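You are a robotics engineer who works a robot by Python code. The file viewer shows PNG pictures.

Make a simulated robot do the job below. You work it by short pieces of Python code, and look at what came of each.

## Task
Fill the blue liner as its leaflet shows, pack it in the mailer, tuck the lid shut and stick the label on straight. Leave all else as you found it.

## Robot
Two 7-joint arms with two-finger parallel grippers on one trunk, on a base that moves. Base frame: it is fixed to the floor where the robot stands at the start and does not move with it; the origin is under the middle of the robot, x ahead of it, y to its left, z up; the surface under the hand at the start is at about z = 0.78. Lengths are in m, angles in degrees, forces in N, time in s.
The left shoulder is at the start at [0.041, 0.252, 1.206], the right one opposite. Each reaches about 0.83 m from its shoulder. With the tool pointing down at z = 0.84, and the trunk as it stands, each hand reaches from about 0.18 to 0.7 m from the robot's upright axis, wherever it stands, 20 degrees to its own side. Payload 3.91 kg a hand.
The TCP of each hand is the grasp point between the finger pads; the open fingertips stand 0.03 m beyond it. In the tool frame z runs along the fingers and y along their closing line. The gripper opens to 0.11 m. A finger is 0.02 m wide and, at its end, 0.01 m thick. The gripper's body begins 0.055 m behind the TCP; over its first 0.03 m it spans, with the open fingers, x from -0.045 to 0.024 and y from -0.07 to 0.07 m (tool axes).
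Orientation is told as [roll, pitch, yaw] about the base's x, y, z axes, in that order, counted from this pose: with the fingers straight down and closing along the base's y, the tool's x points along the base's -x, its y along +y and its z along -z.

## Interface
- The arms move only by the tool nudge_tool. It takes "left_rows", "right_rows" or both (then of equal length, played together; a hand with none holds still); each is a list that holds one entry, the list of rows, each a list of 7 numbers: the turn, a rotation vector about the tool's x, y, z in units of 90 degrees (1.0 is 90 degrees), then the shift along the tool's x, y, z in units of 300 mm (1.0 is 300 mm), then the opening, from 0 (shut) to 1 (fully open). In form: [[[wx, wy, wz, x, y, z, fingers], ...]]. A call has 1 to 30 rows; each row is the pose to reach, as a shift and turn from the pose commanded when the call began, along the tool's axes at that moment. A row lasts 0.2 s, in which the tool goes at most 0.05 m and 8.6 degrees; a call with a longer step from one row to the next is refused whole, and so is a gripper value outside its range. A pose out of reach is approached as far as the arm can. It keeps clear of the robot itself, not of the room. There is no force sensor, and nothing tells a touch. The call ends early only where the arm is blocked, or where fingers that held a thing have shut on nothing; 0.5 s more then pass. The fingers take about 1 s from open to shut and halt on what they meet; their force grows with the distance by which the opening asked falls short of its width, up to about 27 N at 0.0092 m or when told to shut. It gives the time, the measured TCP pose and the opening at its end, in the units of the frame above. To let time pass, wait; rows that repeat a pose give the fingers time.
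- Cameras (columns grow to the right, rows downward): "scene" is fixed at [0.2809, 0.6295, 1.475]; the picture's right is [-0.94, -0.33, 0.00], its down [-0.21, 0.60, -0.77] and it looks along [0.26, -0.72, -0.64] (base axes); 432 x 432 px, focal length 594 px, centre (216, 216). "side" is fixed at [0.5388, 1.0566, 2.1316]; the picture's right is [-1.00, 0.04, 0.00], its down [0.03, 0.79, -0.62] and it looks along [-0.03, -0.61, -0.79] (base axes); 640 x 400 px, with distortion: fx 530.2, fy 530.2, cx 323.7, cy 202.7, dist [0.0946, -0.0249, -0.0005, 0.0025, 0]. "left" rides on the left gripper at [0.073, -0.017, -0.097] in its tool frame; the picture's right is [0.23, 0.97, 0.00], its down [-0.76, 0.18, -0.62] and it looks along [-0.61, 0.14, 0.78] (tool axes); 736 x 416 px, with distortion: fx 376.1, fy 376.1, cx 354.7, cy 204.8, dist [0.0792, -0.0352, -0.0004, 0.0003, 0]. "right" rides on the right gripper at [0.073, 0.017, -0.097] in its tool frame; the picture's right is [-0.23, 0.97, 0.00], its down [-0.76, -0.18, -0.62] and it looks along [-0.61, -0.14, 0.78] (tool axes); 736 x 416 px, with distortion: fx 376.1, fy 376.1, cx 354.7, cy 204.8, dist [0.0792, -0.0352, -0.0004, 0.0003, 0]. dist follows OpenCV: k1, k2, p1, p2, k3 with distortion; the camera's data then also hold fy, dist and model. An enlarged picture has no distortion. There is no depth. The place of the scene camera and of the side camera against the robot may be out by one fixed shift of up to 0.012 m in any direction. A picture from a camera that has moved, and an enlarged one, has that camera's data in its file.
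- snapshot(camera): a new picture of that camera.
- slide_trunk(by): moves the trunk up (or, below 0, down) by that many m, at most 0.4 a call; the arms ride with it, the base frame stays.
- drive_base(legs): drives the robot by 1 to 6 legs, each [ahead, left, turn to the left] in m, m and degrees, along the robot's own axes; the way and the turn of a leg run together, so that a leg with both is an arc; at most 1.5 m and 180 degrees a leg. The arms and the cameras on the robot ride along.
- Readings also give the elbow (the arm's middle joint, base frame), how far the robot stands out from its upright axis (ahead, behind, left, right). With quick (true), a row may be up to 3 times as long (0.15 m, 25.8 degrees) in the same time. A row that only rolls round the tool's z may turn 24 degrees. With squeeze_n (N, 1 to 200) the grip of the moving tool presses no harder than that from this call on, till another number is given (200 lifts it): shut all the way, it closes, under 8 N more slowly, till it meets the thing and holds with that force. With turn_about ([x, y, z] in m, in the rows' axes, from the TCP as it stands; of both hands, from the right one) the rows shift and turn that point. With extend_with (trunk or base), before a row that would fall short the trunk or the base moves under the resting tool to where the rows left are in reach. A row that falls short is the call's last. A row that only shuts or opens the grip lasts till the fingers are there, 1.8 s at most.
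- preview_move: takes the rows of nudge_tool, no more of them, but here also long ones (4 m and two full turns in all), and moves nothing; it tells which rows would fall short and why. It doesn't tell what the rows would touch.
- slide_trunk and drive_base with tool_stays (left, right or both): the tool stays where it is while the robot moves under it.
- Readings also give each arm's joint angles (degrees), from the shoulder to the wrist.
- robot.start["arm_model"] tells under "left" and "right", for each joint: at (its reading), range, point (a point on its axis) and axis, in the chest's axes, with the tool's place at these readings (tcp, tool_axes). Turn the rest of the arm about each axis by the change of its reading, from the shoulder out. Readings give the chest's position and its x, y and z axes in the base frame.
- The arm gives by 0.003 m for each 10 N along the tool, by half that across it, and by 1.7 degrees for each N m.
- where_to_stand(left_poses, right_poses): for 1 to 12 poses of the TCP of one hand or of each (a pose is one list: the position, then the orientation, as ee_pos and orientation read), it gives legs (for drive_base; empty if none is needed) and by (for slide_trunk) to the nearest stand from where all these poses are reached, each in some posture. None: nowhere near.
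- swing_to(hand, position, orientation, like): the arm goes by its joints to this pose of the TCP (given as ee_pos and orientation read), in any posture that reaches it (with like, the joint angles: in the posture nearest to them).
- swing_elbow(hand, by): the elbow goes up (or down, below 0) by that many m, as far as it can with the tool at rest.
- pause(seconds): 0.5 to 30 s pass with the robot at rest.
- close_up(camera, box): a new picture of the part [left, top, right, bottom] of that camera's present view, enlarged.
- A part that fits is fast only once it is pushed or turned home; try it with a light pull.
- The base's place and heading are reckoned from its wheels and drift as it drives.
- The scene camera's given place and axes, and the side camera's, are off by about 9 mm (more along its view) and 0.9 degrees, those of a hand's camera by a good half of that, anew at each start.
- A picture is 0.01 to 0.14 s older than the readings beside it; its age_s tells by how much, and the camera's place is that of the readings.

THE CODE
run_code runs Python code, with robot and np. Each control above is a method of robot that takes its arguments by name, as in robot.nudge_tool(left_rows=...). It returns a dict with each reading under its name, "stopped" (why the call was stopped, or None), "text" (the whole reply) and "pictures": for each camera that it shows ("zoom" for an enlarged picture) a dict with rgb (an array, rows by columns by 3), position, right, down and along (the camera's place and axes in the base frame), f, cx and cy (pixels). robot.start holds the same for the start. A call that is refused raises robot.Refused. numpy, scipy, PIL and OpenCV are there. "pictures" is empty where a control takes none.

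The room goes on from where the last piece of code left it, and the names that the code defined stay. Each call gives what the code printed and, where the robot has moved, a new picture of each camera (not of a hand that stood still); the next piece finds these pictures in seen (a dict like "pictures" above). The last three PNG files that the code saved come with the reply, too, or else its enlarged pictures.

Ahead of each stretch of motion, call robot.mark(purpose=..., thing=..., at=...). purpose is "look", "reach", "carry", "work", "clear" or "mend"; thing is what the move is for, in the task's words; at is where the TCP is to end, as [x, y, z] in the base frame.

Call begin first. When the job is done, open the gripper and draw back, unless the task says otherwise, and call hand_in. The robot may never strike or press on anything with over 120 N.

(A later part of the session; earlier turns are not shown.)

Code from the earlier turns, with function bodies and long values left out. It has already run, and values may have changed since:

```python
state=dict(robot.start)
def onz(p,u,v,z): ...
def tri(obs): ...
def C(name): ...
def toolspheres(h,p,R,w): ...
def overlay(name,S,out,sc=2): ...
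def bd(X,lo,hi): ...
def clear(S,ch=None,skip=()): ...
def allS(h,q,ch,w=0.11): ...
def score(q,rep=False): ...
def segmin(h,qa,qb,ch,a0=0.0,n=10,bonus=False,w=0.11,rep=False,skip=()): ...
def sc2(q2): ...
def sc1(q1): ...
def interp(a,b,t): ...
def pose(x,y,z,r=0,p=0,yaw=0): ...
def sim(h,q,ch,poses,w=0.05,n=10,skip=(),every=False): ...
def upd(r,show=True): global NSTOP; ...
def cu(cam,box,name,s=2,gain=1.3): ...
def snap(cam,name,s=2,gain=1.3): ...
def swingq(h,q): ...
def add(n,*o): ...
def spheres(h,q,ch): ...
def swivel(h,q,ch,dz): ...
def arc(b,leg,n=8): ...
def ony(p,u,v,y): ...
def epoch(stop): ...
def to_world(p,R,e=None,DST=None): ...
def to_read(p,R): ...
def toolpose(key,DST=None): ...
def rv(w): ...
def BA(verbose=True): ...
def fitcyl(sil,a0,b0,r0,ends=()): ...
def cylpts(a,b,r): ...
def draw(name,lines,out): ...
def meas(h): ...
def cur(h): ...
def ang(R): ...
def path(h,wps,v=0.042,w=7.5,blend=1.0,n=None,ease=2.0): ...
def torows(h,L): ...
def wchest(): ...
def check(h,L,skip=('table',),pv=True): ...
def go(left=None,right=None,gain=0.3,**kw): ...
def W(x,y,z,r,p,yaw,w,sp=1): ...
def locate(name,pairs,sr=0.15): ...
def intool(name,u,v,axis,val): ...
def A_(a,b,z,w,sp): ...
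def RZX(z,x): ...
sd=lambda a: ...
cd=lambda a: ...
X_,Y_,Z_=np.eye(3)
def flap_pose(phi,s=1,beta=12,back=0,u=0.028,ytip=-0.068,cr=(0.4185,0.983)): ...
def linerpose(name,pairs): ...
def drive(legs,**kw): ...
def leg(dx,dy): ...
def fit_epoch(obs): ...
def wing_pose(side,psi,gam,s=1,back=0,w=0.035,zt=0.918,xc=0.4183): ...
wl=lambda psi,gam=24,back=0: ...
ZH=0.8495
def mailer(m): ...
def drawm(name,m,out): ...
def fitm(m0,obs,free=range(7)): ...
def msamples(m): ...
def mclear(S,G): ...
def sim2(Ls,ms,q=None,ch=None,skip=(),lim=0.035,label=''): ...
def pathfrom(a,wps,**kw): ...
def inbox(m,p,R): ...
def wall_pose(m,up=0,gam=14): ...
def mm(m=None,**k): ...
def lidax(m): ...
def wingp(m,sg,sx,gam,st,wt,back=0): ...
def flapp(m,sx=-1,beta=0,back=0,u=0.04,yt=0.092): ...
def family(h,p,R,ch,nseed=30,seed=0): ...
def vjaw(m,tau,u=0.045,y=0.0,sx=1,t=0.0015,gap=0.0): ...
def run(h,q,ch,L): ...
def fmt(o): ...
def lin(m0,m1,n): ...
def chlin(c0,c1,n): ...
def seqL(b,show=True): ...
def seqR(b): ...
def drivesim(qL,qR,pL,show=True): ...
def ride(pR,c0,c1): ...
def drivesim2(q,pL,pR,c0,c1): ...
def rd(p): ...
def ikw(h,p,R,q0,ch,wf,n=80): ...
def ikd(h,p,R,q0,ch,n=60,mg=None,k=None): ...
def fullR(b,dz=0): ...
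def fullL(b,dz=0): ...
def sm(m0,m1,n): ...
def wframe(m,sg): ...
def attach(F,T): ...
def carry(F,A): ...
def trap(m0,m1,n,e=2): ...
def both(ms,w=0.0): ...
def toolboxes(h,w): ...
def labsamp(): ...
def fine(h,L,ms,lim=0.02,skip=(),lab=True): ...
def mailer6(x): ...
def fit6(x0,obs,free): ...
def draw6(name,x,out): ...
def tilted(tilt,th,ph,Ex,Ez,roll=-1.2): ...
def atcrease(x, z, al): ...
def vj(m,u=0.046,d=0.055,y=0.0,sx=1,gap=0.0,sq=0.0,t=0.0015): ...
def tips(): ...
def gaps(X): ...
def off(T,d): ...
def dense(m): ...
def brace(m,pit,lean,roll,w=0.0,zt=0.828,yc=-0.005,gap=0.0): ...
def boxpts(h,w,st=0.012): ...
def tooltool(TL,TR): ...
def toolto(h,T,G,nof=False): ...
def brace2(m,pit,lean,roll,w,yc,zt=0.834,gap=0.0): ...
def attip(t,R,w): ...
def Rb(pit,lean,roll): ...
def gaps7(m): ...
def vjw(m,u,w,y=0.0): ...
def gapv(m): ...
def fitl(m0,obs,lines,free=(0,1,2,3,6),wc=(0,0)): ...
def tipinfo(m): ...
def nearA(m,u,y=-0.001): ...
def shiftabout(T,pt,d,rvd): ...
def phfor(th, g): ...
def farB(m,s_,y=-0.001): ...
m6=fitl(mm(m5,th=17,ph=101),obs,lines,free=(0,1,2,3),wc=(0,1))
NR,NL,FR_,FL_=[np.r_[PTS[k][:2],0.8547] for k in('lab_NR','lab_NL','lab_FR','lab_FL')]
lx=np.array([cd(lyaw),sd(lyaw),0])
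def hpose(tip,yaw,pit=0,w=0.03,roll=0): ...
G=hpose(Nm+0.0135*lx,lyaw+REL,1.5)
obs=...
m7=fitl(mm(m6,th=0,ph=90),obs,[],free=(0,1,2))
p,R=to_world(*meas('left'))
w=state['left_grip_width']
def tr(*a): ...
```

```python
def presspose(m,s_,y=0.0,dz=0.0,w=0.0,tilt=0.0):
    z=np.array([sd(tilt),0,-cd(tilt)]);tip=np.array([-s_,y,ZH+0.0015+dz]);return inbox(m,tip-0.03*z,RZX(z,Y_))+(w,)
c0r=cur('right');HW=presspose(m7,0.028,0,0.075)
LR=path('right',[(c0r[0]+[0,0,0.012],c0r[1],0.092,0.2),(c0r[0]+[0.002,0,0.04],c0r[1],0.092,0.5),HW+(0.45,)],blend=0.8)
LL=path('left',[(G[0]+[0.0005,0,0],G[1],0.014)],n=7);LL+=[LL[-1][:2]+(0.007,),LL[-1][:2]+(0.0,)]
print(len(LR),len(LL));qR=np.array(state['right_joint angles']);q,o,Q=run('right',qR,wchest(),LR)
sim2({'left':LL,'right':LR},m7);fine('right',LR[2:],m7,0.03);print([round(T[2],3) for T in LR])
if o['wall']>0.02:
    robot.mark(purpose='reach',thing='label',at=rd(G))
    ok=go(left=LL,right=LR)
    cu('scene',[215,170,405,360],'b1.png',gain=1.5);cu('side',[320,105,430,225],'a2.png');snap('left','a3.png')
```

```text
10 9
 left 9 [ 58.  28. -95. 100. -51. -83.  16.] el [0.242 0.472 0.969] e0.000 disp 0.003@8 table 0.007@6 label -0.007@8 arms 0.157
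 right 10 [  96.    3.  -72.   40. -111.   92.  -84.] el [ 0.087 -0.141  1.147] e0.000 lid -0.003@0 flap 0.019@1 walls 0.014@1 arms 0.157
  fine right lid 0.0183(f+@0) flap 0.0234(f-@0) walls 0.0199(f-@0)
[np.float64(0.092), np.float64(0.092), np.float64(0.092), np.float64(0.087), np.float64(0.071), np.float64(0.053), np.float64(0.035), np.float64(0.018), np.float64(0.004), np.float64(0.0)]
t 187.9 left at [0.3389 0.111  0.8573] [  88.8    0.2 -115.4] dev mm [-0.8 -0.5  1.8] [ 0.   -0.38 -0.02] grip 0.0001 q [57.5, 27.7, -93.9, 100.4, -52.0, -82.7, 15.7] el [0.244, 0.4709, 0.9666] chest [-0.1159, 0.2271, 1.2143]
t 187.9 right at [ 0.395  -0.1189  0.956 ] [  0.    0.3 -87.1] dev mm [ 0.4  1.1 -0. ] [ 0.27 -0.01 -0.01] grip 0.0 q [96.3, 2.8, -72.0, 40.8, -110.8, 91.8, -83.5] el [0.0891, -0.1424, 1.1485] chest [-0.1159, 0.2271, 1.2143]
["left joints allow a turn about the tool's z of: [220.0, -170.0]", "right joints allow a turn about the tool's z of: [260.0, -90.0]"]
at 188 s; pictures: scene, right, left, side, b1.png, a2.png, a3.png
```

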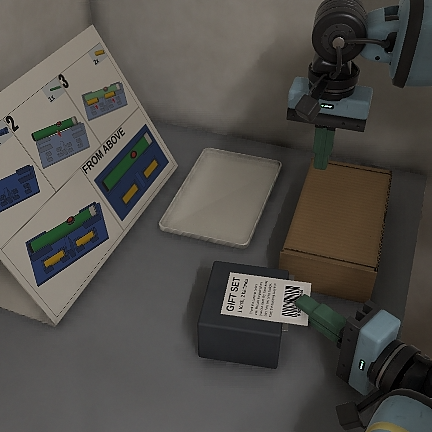

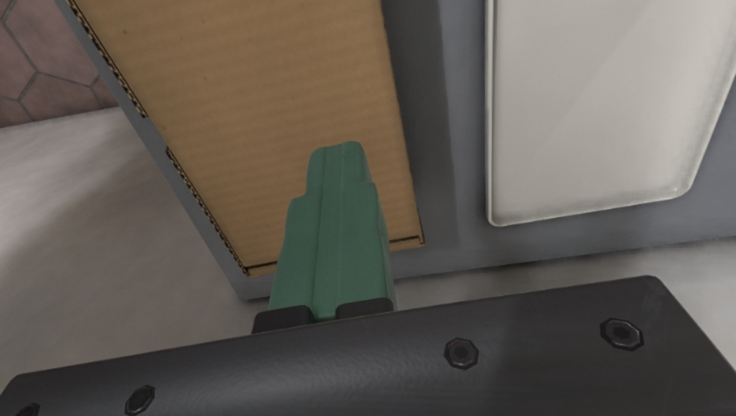

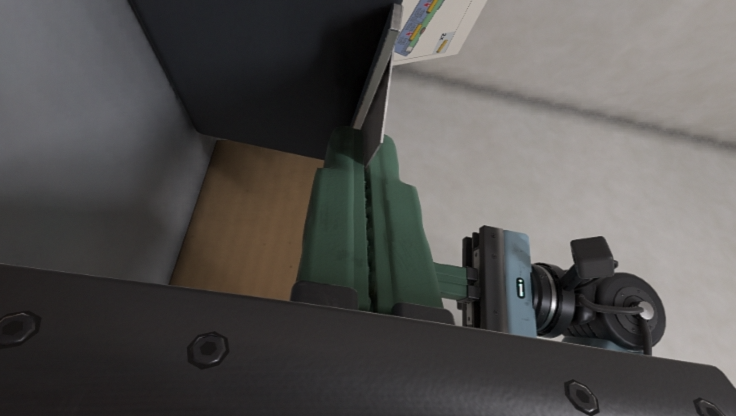

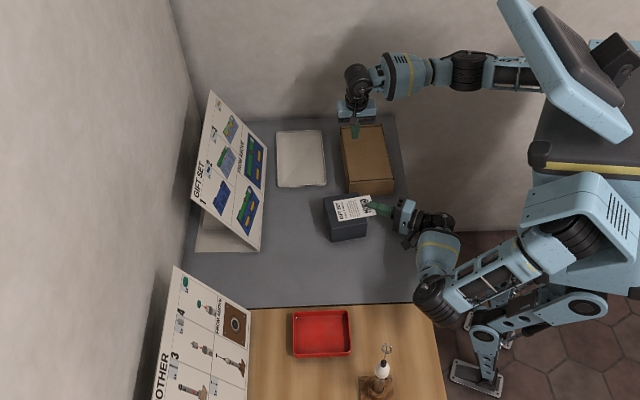

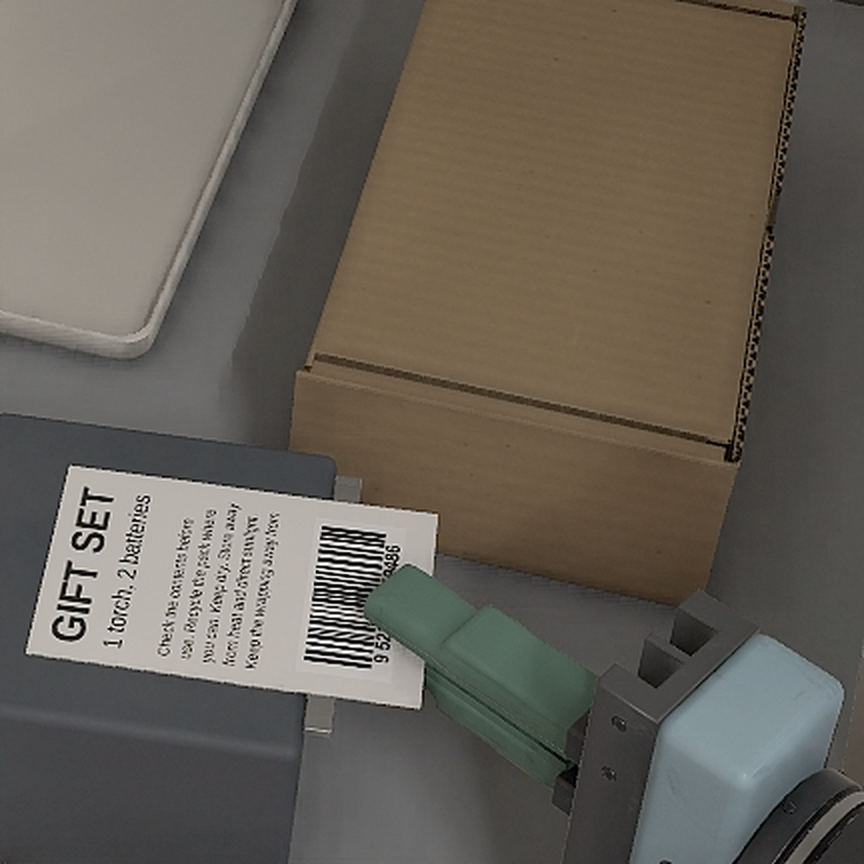

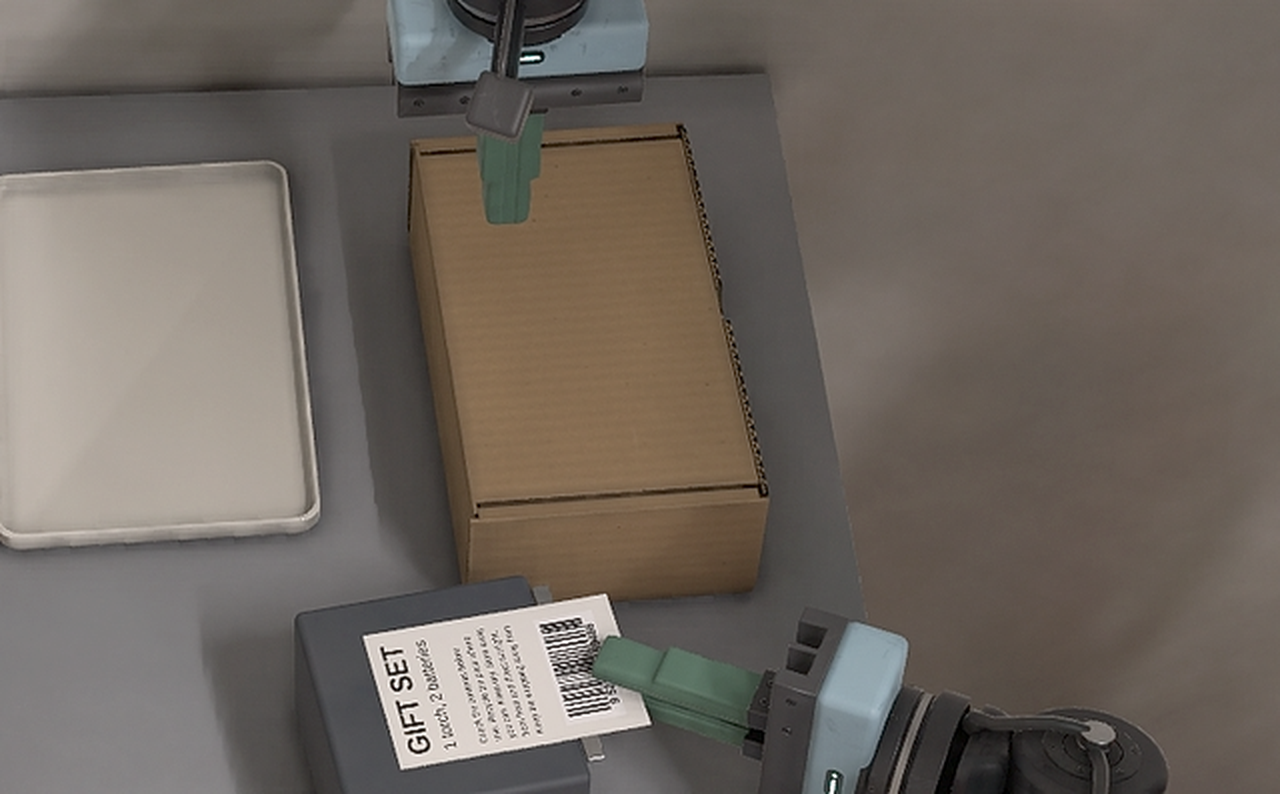

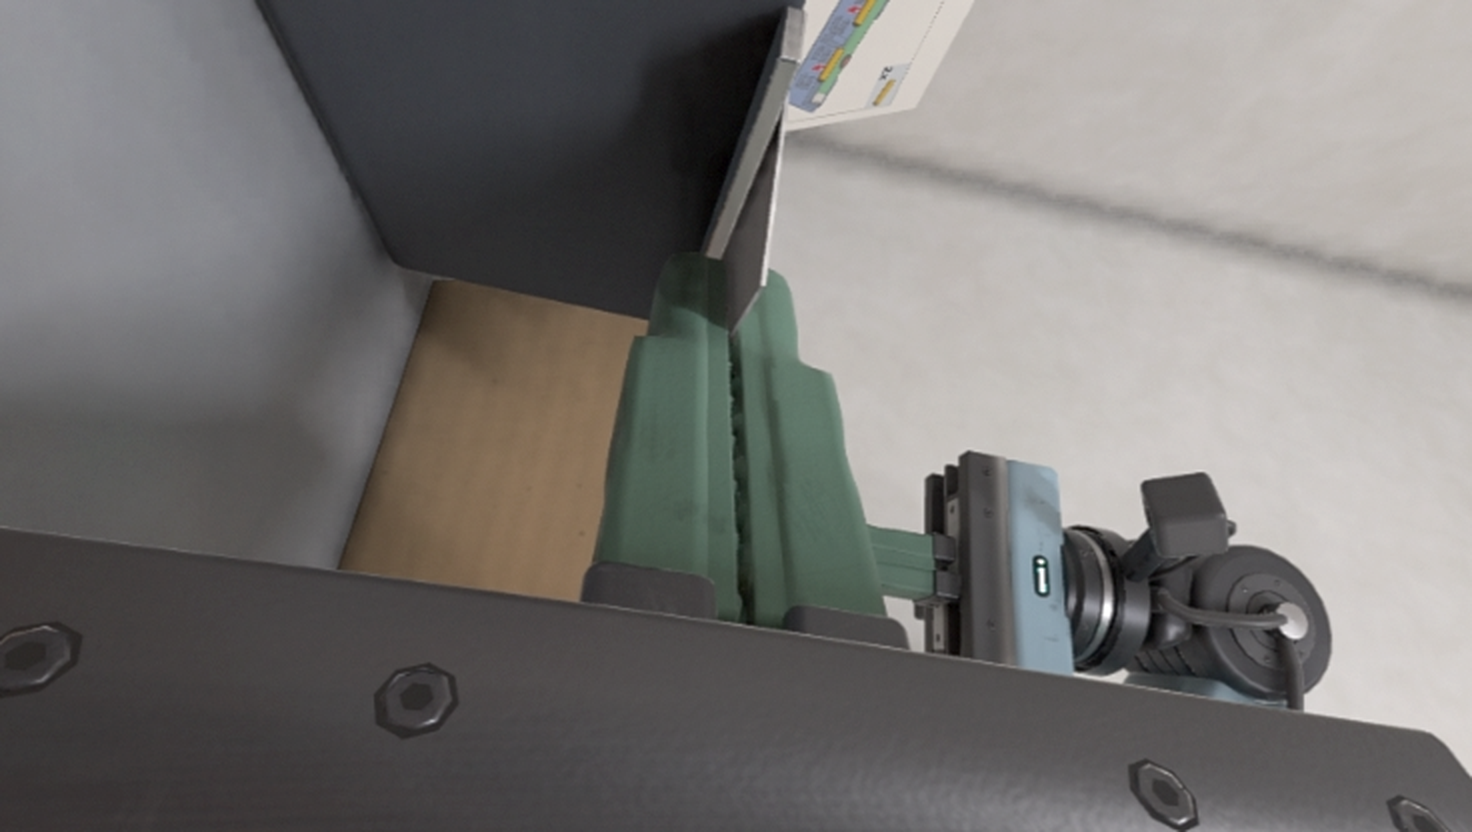

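```python
TG=to_world(*meas('left'));LABT={k:TG[1].T@(v-TG[0]) for k,v in dict(NR=NR,NL=NL,FR=FR_,FL=FL_).items()};print(LABT)
c0=cur('left');T1=(c0[0]-0.016*lx+[0,0,0.016],c0[1],0.0)
robot.mark(purpose='carry',thing='label',at=rd(T1))
ok=go(left=path('left',[T1],n=7))
cu('scene',[195,190,385,380],'b1.png',gain=1.5);cu('side',[320,105,430,225],'a2.png');snap('left','a3.png')
```

```text
{'NR': array([-0.0383, -0.0016,  0.041 ]), 'NL': array([ 0.0239, -0.0027, -0.0028]), 'FR': array([0.0272, 0.0001, 0.1344]), 'FL': array([ 0.0894, -0.001 ,  0.0908])}
t 189.5 left at [0.3234 0.1074 0.872 ] [  88.3    0.2 -115.5] dev mm [-0.3 -1.3 -0. ] [ 0.27  0.18 -0.08] grip 0.0001 q [58.2, 27.5, -94.6, 104.6, -50.7, -85.7, 12.4] el [0.2426, 0.4726, 0.9693] chest [-0.1151, 0.2249, 1.2141]
["left joints allow a turn about the tool's z of: [220.0, -180.0]"]
at 190 s; pictures: scene, left, side, b1.png, a2.png, a3.png
```

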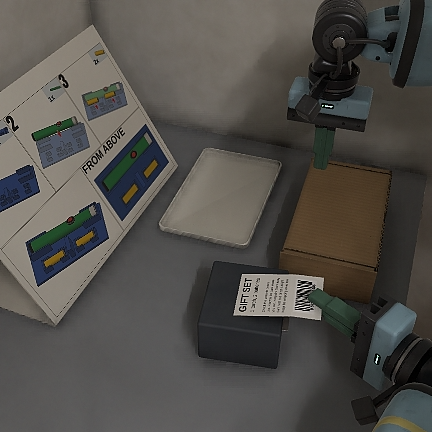

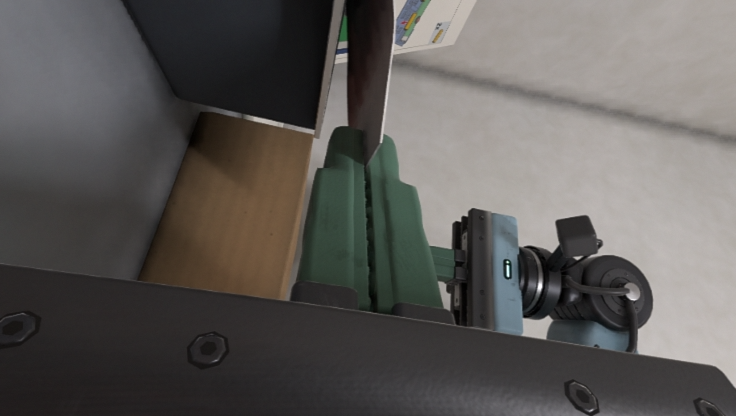

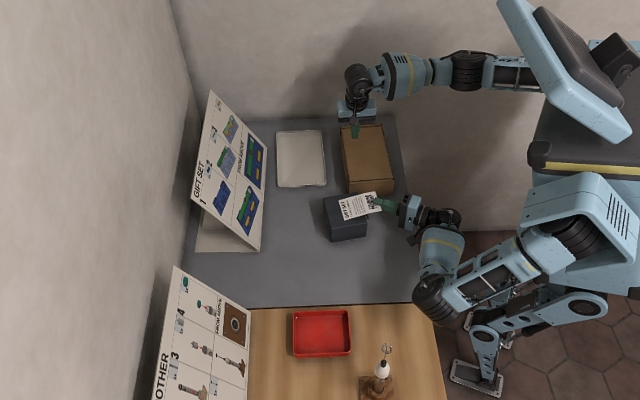

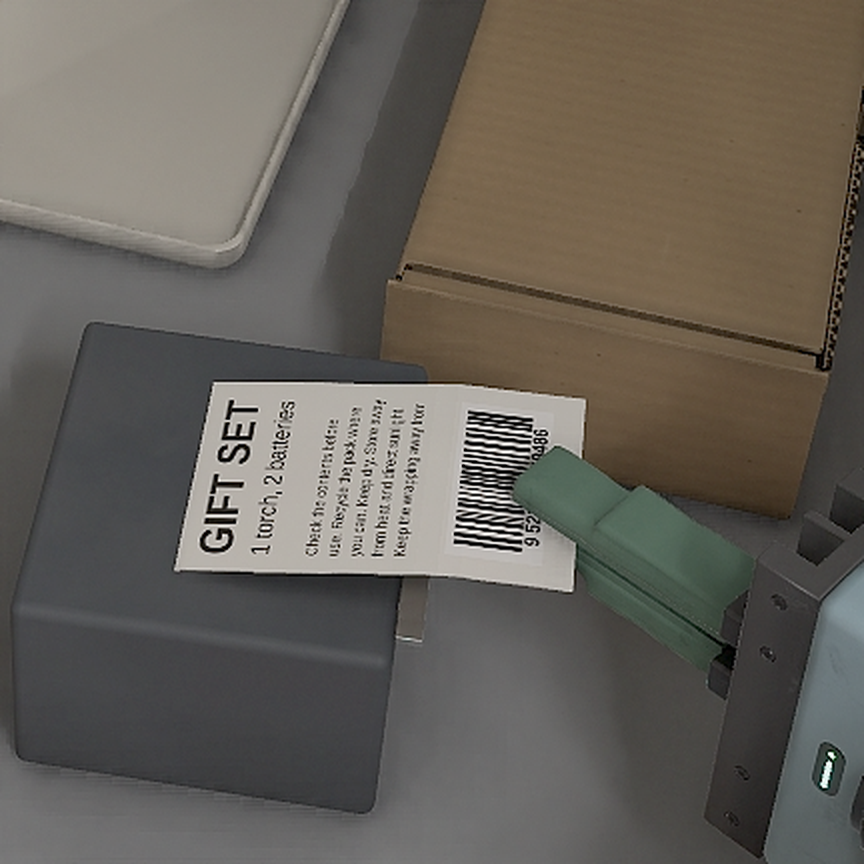

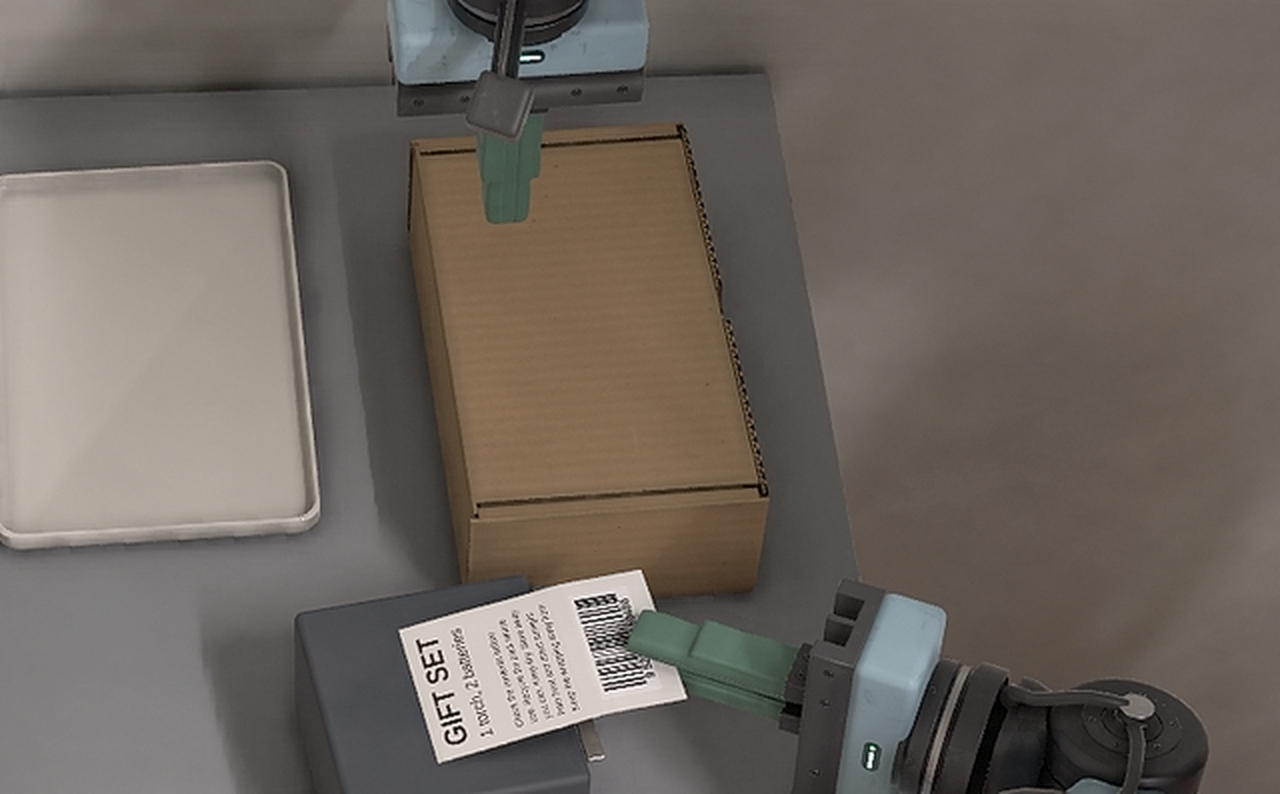

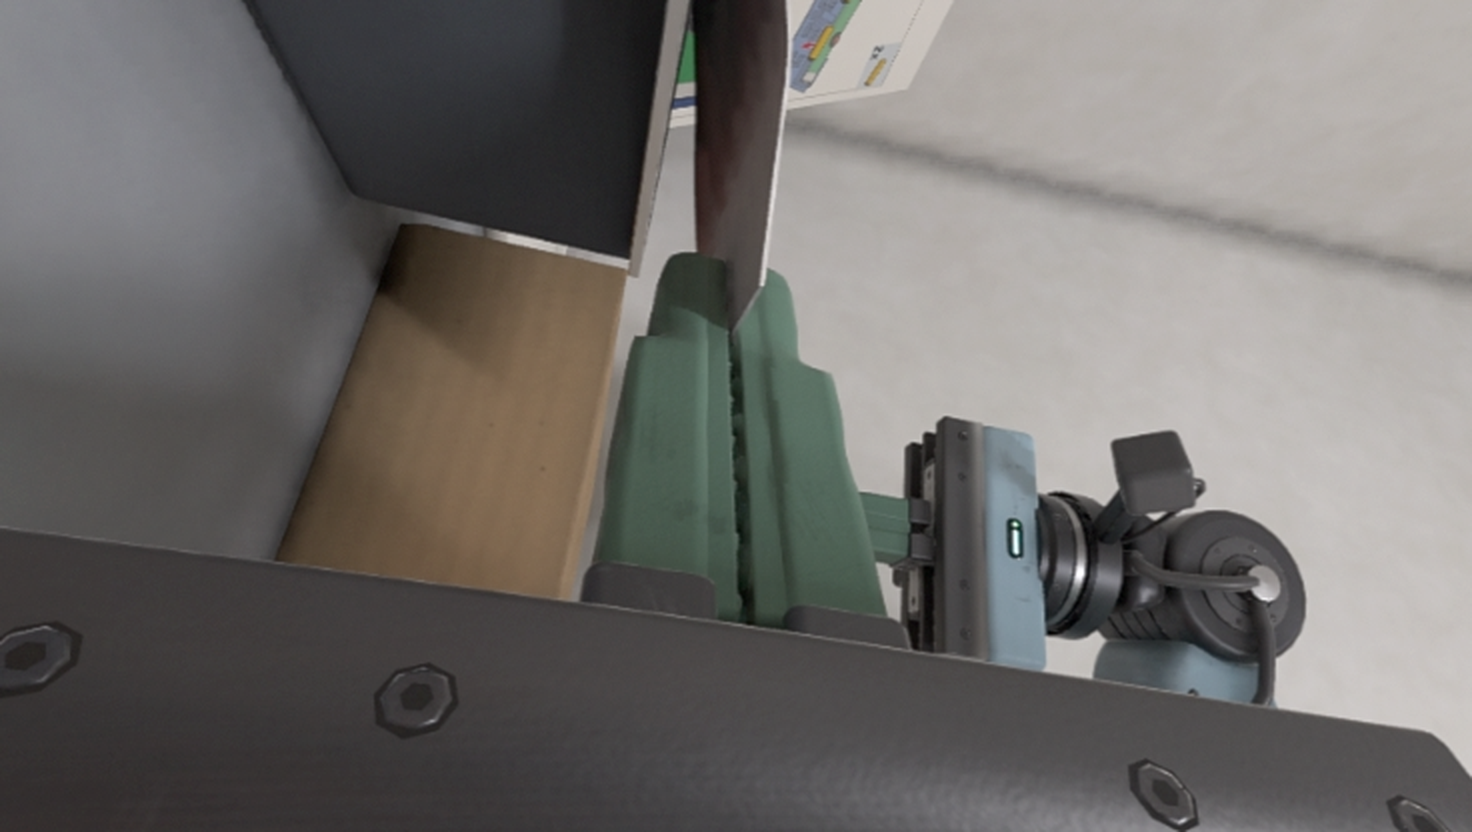

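```python
Lp=dict(NR=tr(('b1',586,399),('a2',641,570)),NL=tr(('b1',573,592),('a2',686,699),('a3',764,286)),FR=tr(('b1',213,382),('a2',399,629)),FL=tr(('b1',175,570),('a2',438,763)))
Tn=to_world(*meas('left'))
for k,v in Lp.items():print(k,v,Tn[1].T@(v[0]-Tn[0]))
```

```text
NR (array([0.3442, 0.0569, 0.8696]), array([0.0003, 0.0003])) [-0.0366 -0.001   0.0406]
NL (array([0.3315, 0.1315, 0.8713]), array([0.0001, 0.0008, 0.0007])) [ 0.0253 -0.0009 -0.0031]
FR (array([0.4554, 0.0752, 0.8549]), array([0.0001, 0.0001])) [ 0.0277 -0.0133  0.1335]
FL (array([0.4425, 0.1497, 0.8544]), array([0.0003, 0.0003])) [ 0.0893 -0.0153  0.0898]
at 190 s; pictures: none, as the robot has not moved
```

```python
# label frame in the tool: origin = middle of the near edge, x along the label
nr=Tn[1].T@(Lp['NR'][0]-Tn[0]);nl=Tn[1].T@(Lp['NL'][0]-Tn[0]);fr=Tn[1].T@(Lp['FR'][0]-Tn[0]);fl=Tn[1].T@(Lp['FL'][0]-Tn[0])
def labframe(nr,nl,fr,fl):
    o=(nr+nl)/2;ex=(fr+fl)/2-o;o[1]=-0.0005;ex[1]=0;ex/=np.linalg.norm(ex);ez=np.array([0,1.,0]);return o,np.stack([ex,np.cross(ez,ex),ez],1)
LO,LRm=labframe(nr,nl,fr,fl);print(LO,np.degrees(np.arctan2(LRm[0,0],LRm[2,0])))
def labpose(m,s_,y,h,tilt,dyaw=0):
    p,R=inbox(m,np.array([-s_,y,ZH+0.0015+h]),rv([0,0,np.radians(dyaw)])@rv([0,np.radians(tilt),0]));Rt=R@LRm.T;return (p-Rt@LO,Rt,0.0)
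T2=labpose(m7,0.112,0.183,0.058,0)
c0=cur('left');LL=path('left',[(c0[0]-0.014*lx+[0,-0.004,0.028],c0[1],0.0,0.3),T2+(0.3,)]);print(len(LL),T2[0])
sim2({'left':LL},m7);fine('left',LL,m7,0.04,lab=False)
robot.mark(purpose='carry',thing='label',at=rd(labpose(m7,0.123,0,0.018,12)))
ok=go(left=LL)
cu('scene',[225,170,415,360],'b1.png',gain=1.5);cu('side',[320,105,430,225],'a2.png');snap('left','a3.png')
```

```text
[-0.0057 -0.0005  0.0188] 34.65077997325936
8 [0.2883 0.0731 0.9095]
 left 8 [ 60.  25. -96. 110. -51. -85.   7.] el [0.247 0.451 0.971] e0.000 disp 0.023@0 table 0.026@0 label 0.004@0 arms 0.171
  fine left 
t 191.4 left at [0.2886 0.0728 0.9096] [  89.7   -0.2 -121.6] dev mm [ 0.3 -0.3  0.1] [0.03 0.38 0.14] grip 0.0001 q [60.3, 24.5, -95.5, 109.6, -50.6, -85.4, 7.2] el [0.2477, 0.4537, 0.9696] chest [-0.1152, 0.2249, 1.2143]
["left joints allow a turn about the tool's z of: [220.0, -190.0]"]
at 191 s; pictures: scene, left, side, b1.png, a2.png, a3.png
```

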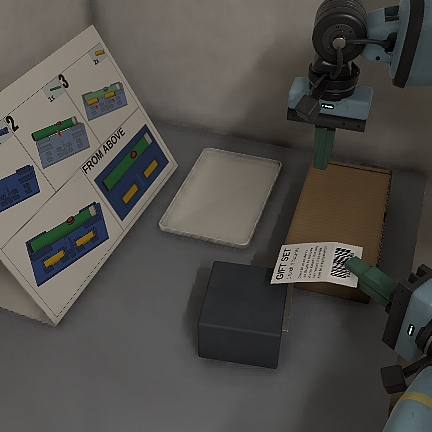

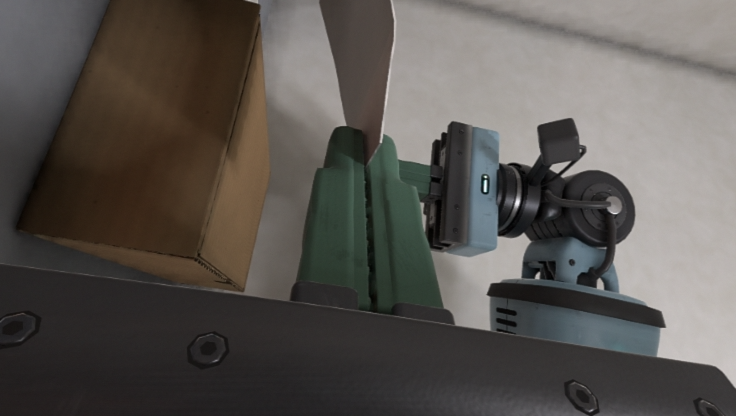

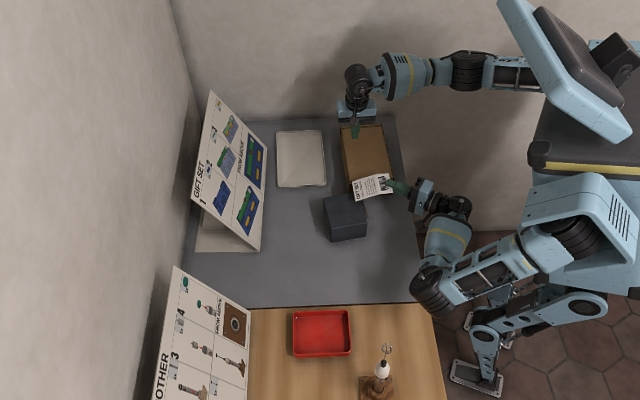

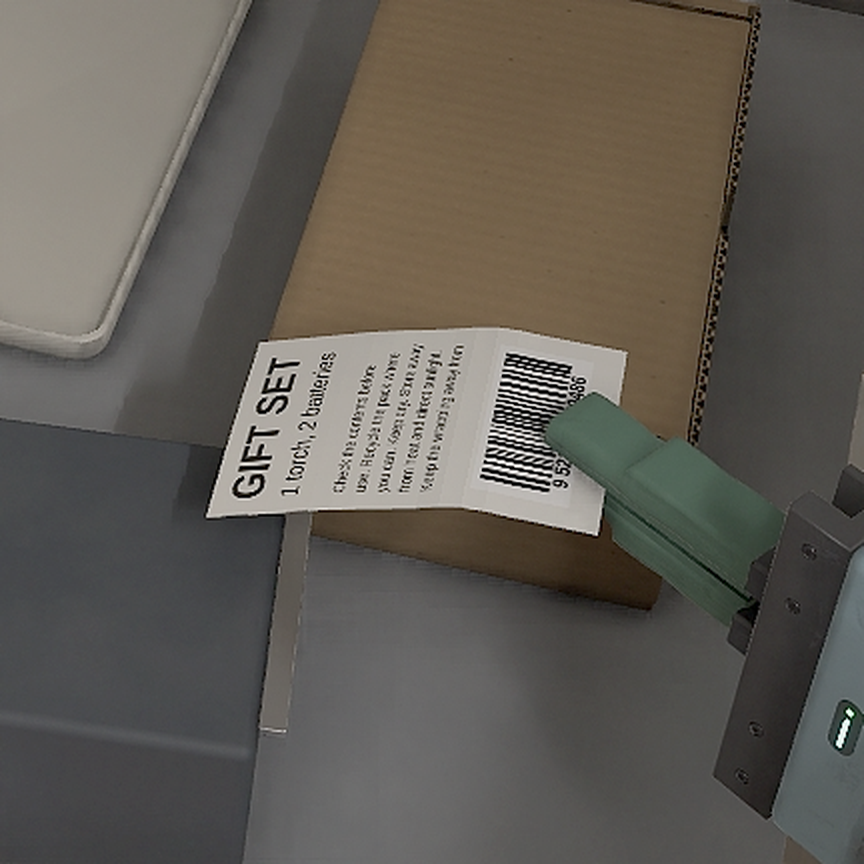

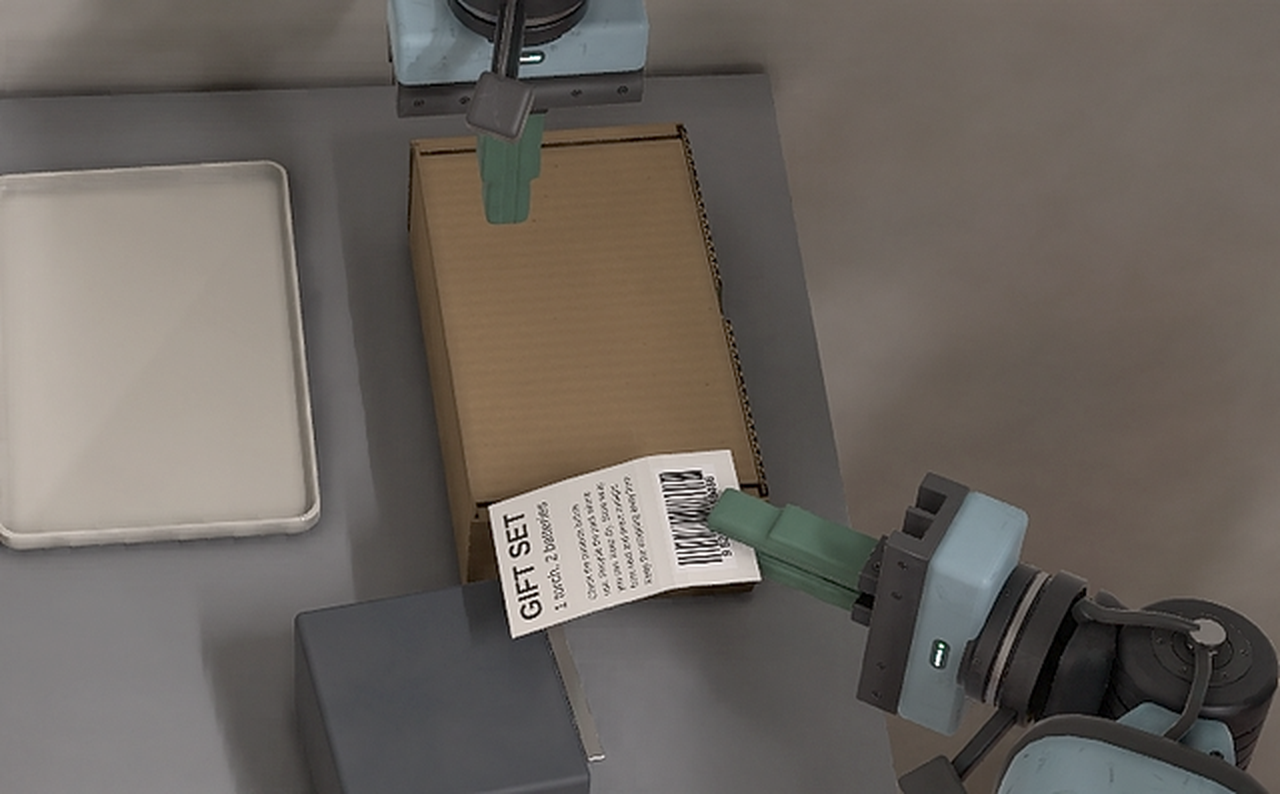

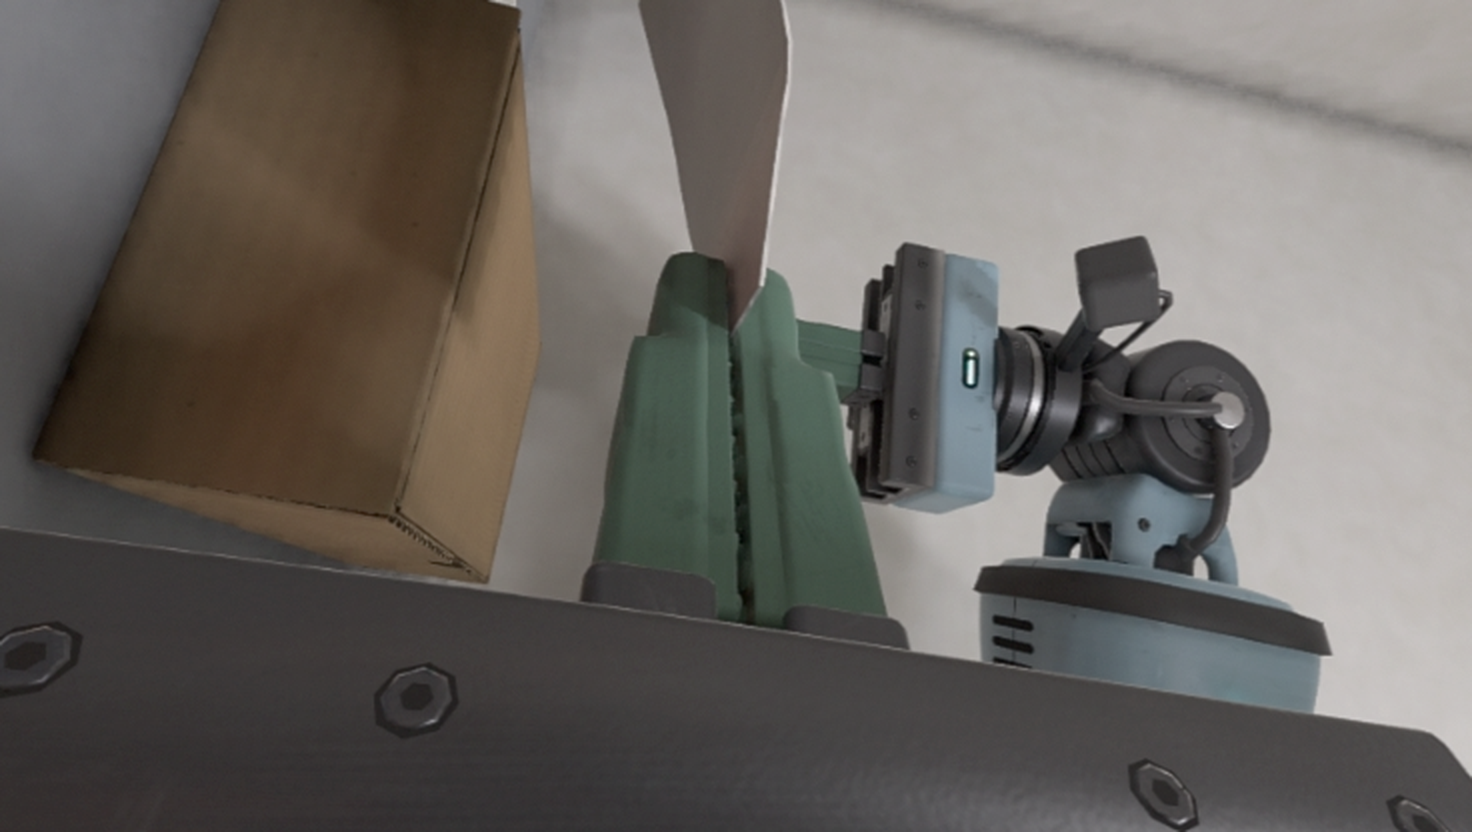

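```python
Lp=dict(NR=tr(('b1',627,352),('a2',731,449)),NL=tr(('b1',597,535),('a2',761,581),('a3',764,286)),FR=tr(('b1',260,342),('a2',489,505)),FL=tr(('b1',205,517),('a2',512,639)))
Tn=to_world(*meas('left'))
def boxrel(m,p): return rv([0,0,-np.radians(m[2])])@(p-[m[0],m[1],ZH+0.0015])
for k,v in Lp.items():print(k,v,Tn[1].T@(v[0]-Tn[0]),boxrel(m7,v[0]))
B_={k:boxrel(m7,v[0]) for k,v in Lp.items()}
def yaws(B_):
    a=lambda p,q,o:np.degrees(np.arctan2(*(B_[p]-B_[q])[1::-1]))-o
    print('yaw: right %.2f left %.2f near %.2f far %.2f'%(a('FR','NR',0),a('FL','NL',0),a('NL','NR',90),a('FL','FR',90)))
yaws(B_)
obs=[('a2','BRt',412,142),('a2','BLt',470,521),('a2','FLt',769,497),('a2','FRt',685,124),('b1','FRt',761,5),('b1','FLb',651,611),('a3','FLt',392,517),('a3','FRt',486,583),('a3','FLb',35,458),('a3','BLt',521,9)]
m8=fitl(m7,obs,[],free=(0,1,2))
```

```text
NR (array([0.3031, 0.021 , 0.9091]), array([0.0004, 0.0004])) [-0.0366 -0.0003  0.0395] [-0.1122  0.1455  0.0581]
NL (array([0.2983, 0.0963, 0.9085]), array([0.0004, 0.0003, 0.0004])) [ 0.0251 -0.001  -0.004 ] [-0.1131  0.221   0.0575]
FR (array([0.412 , 0.0264, 0.8818]), array([0.0003, 0.0003])) [ 0.0252 -0.0269  0.1296] [-0.0031  0.1454  0.0308]
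FL (array([0.4074, 0.1039, 0.8824]), array([0.0001, 0.0001])) [ 0.0888 -0.0264  0.0851] [-0.0037  0.223   0.0314]
yaw: right -0.08 left 1.07 near 0.69 far 0.46
res mm [-0.3 -0.5 -0.2 -0.7 -1.1  0.7 -0.7 -0.3 -0.4  0.1  0.2 -0.1 -1.9 -0.9  0.1  0.4 -2.1  0.3 -1.7  1.2 -0.   0. ] 
mailer [ 0.423  -0.1188  2.7366  0.     89.     90.     90.    ]
flap edge: -0.2 mm inside of the wall, -61.1 mm above it
at 191 s; pictures: none, as the robot has not moved
```

```python
m8=mm(m7,x=0.4228,y=-0.1187,yaw=2.85);DY=-0.5
TH=labpose(m8,0.118,-0.0005,0.041,4,DY);TLd=labpose(m8,0.122,-0.0005,0.021,12,DY)
LL=path('left',[labpose(m8,0.118,0.03,0.052,2,DY)+(0.5,),TH+(0.3,)]);print(len(LL))
L2=pathfrom(TH,[TLd],n=5);TLo=(TLd[0],TLd[1],0.010)
q=sim2({'left':LL+L2},m8);fine('left',LL+L2,m8,0.04,lab=False);fine('left',[TLo],m8,0.04,lab=False)
qL=np.array(state['left_joint angles']);q,o,Q=run('left',qL,wchest(),LL+L2);print(fmt(o))
t=robot.preview_move(left_rows=[torows('left',LL+L2+[off(TLo,-0.06*TLo[1][:,2])])])['text'];print(t)
if t.startswith('every'):
    ok=go(left=LL)
    cu('scene',[270,130,420,280],'b1.png',gain=1.5);cu('side',[325,115,425,205],'a2.png');snap('right','a4.png')
```

```text
12
 left 17 [ 63.  -5. -88.  71. -38. -71.  12.] el [0.191 0.287 0.973] e0.000 torso 0.034@12 lid 0.007@16 flap 0.008@16 wingL 0.031@16 walls 0.009@16 arms 0.067
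  fine left lid 0.0074(f-b@16) flap 0.0087(f-b@16) wingL 0.0331(cam@11) walls 0.0105(f-b@16)
  fine left lid 0.0041(f-b@0) flap 0.0052(f-b@0) wingL 0.0368(cam@0) walls 0.0070(f-b@0)
torso 0.034 table 0.039 jl 18
every row is in reach
t 194.3 left at [ 0.2916 -0.1112  0.8929] [  86.6   -2.2 -122.2] dev mm [-0.6 -1.  -0.4] [0.08 0.03 0.02] grip 0.0001 q [64.0, -5.4, -90.0, 70.6, -43.1, -73.5, 11.5] el [0.1952, 0.2864, 0.9749] chest [-0.115, 0.2247, 1.2137]
["left joints allow a turn about the tool's z of: [190.0, -170.0]"]
at 194 s; pictures: scene, left, side, b1.png, a2.png, a4.png
```

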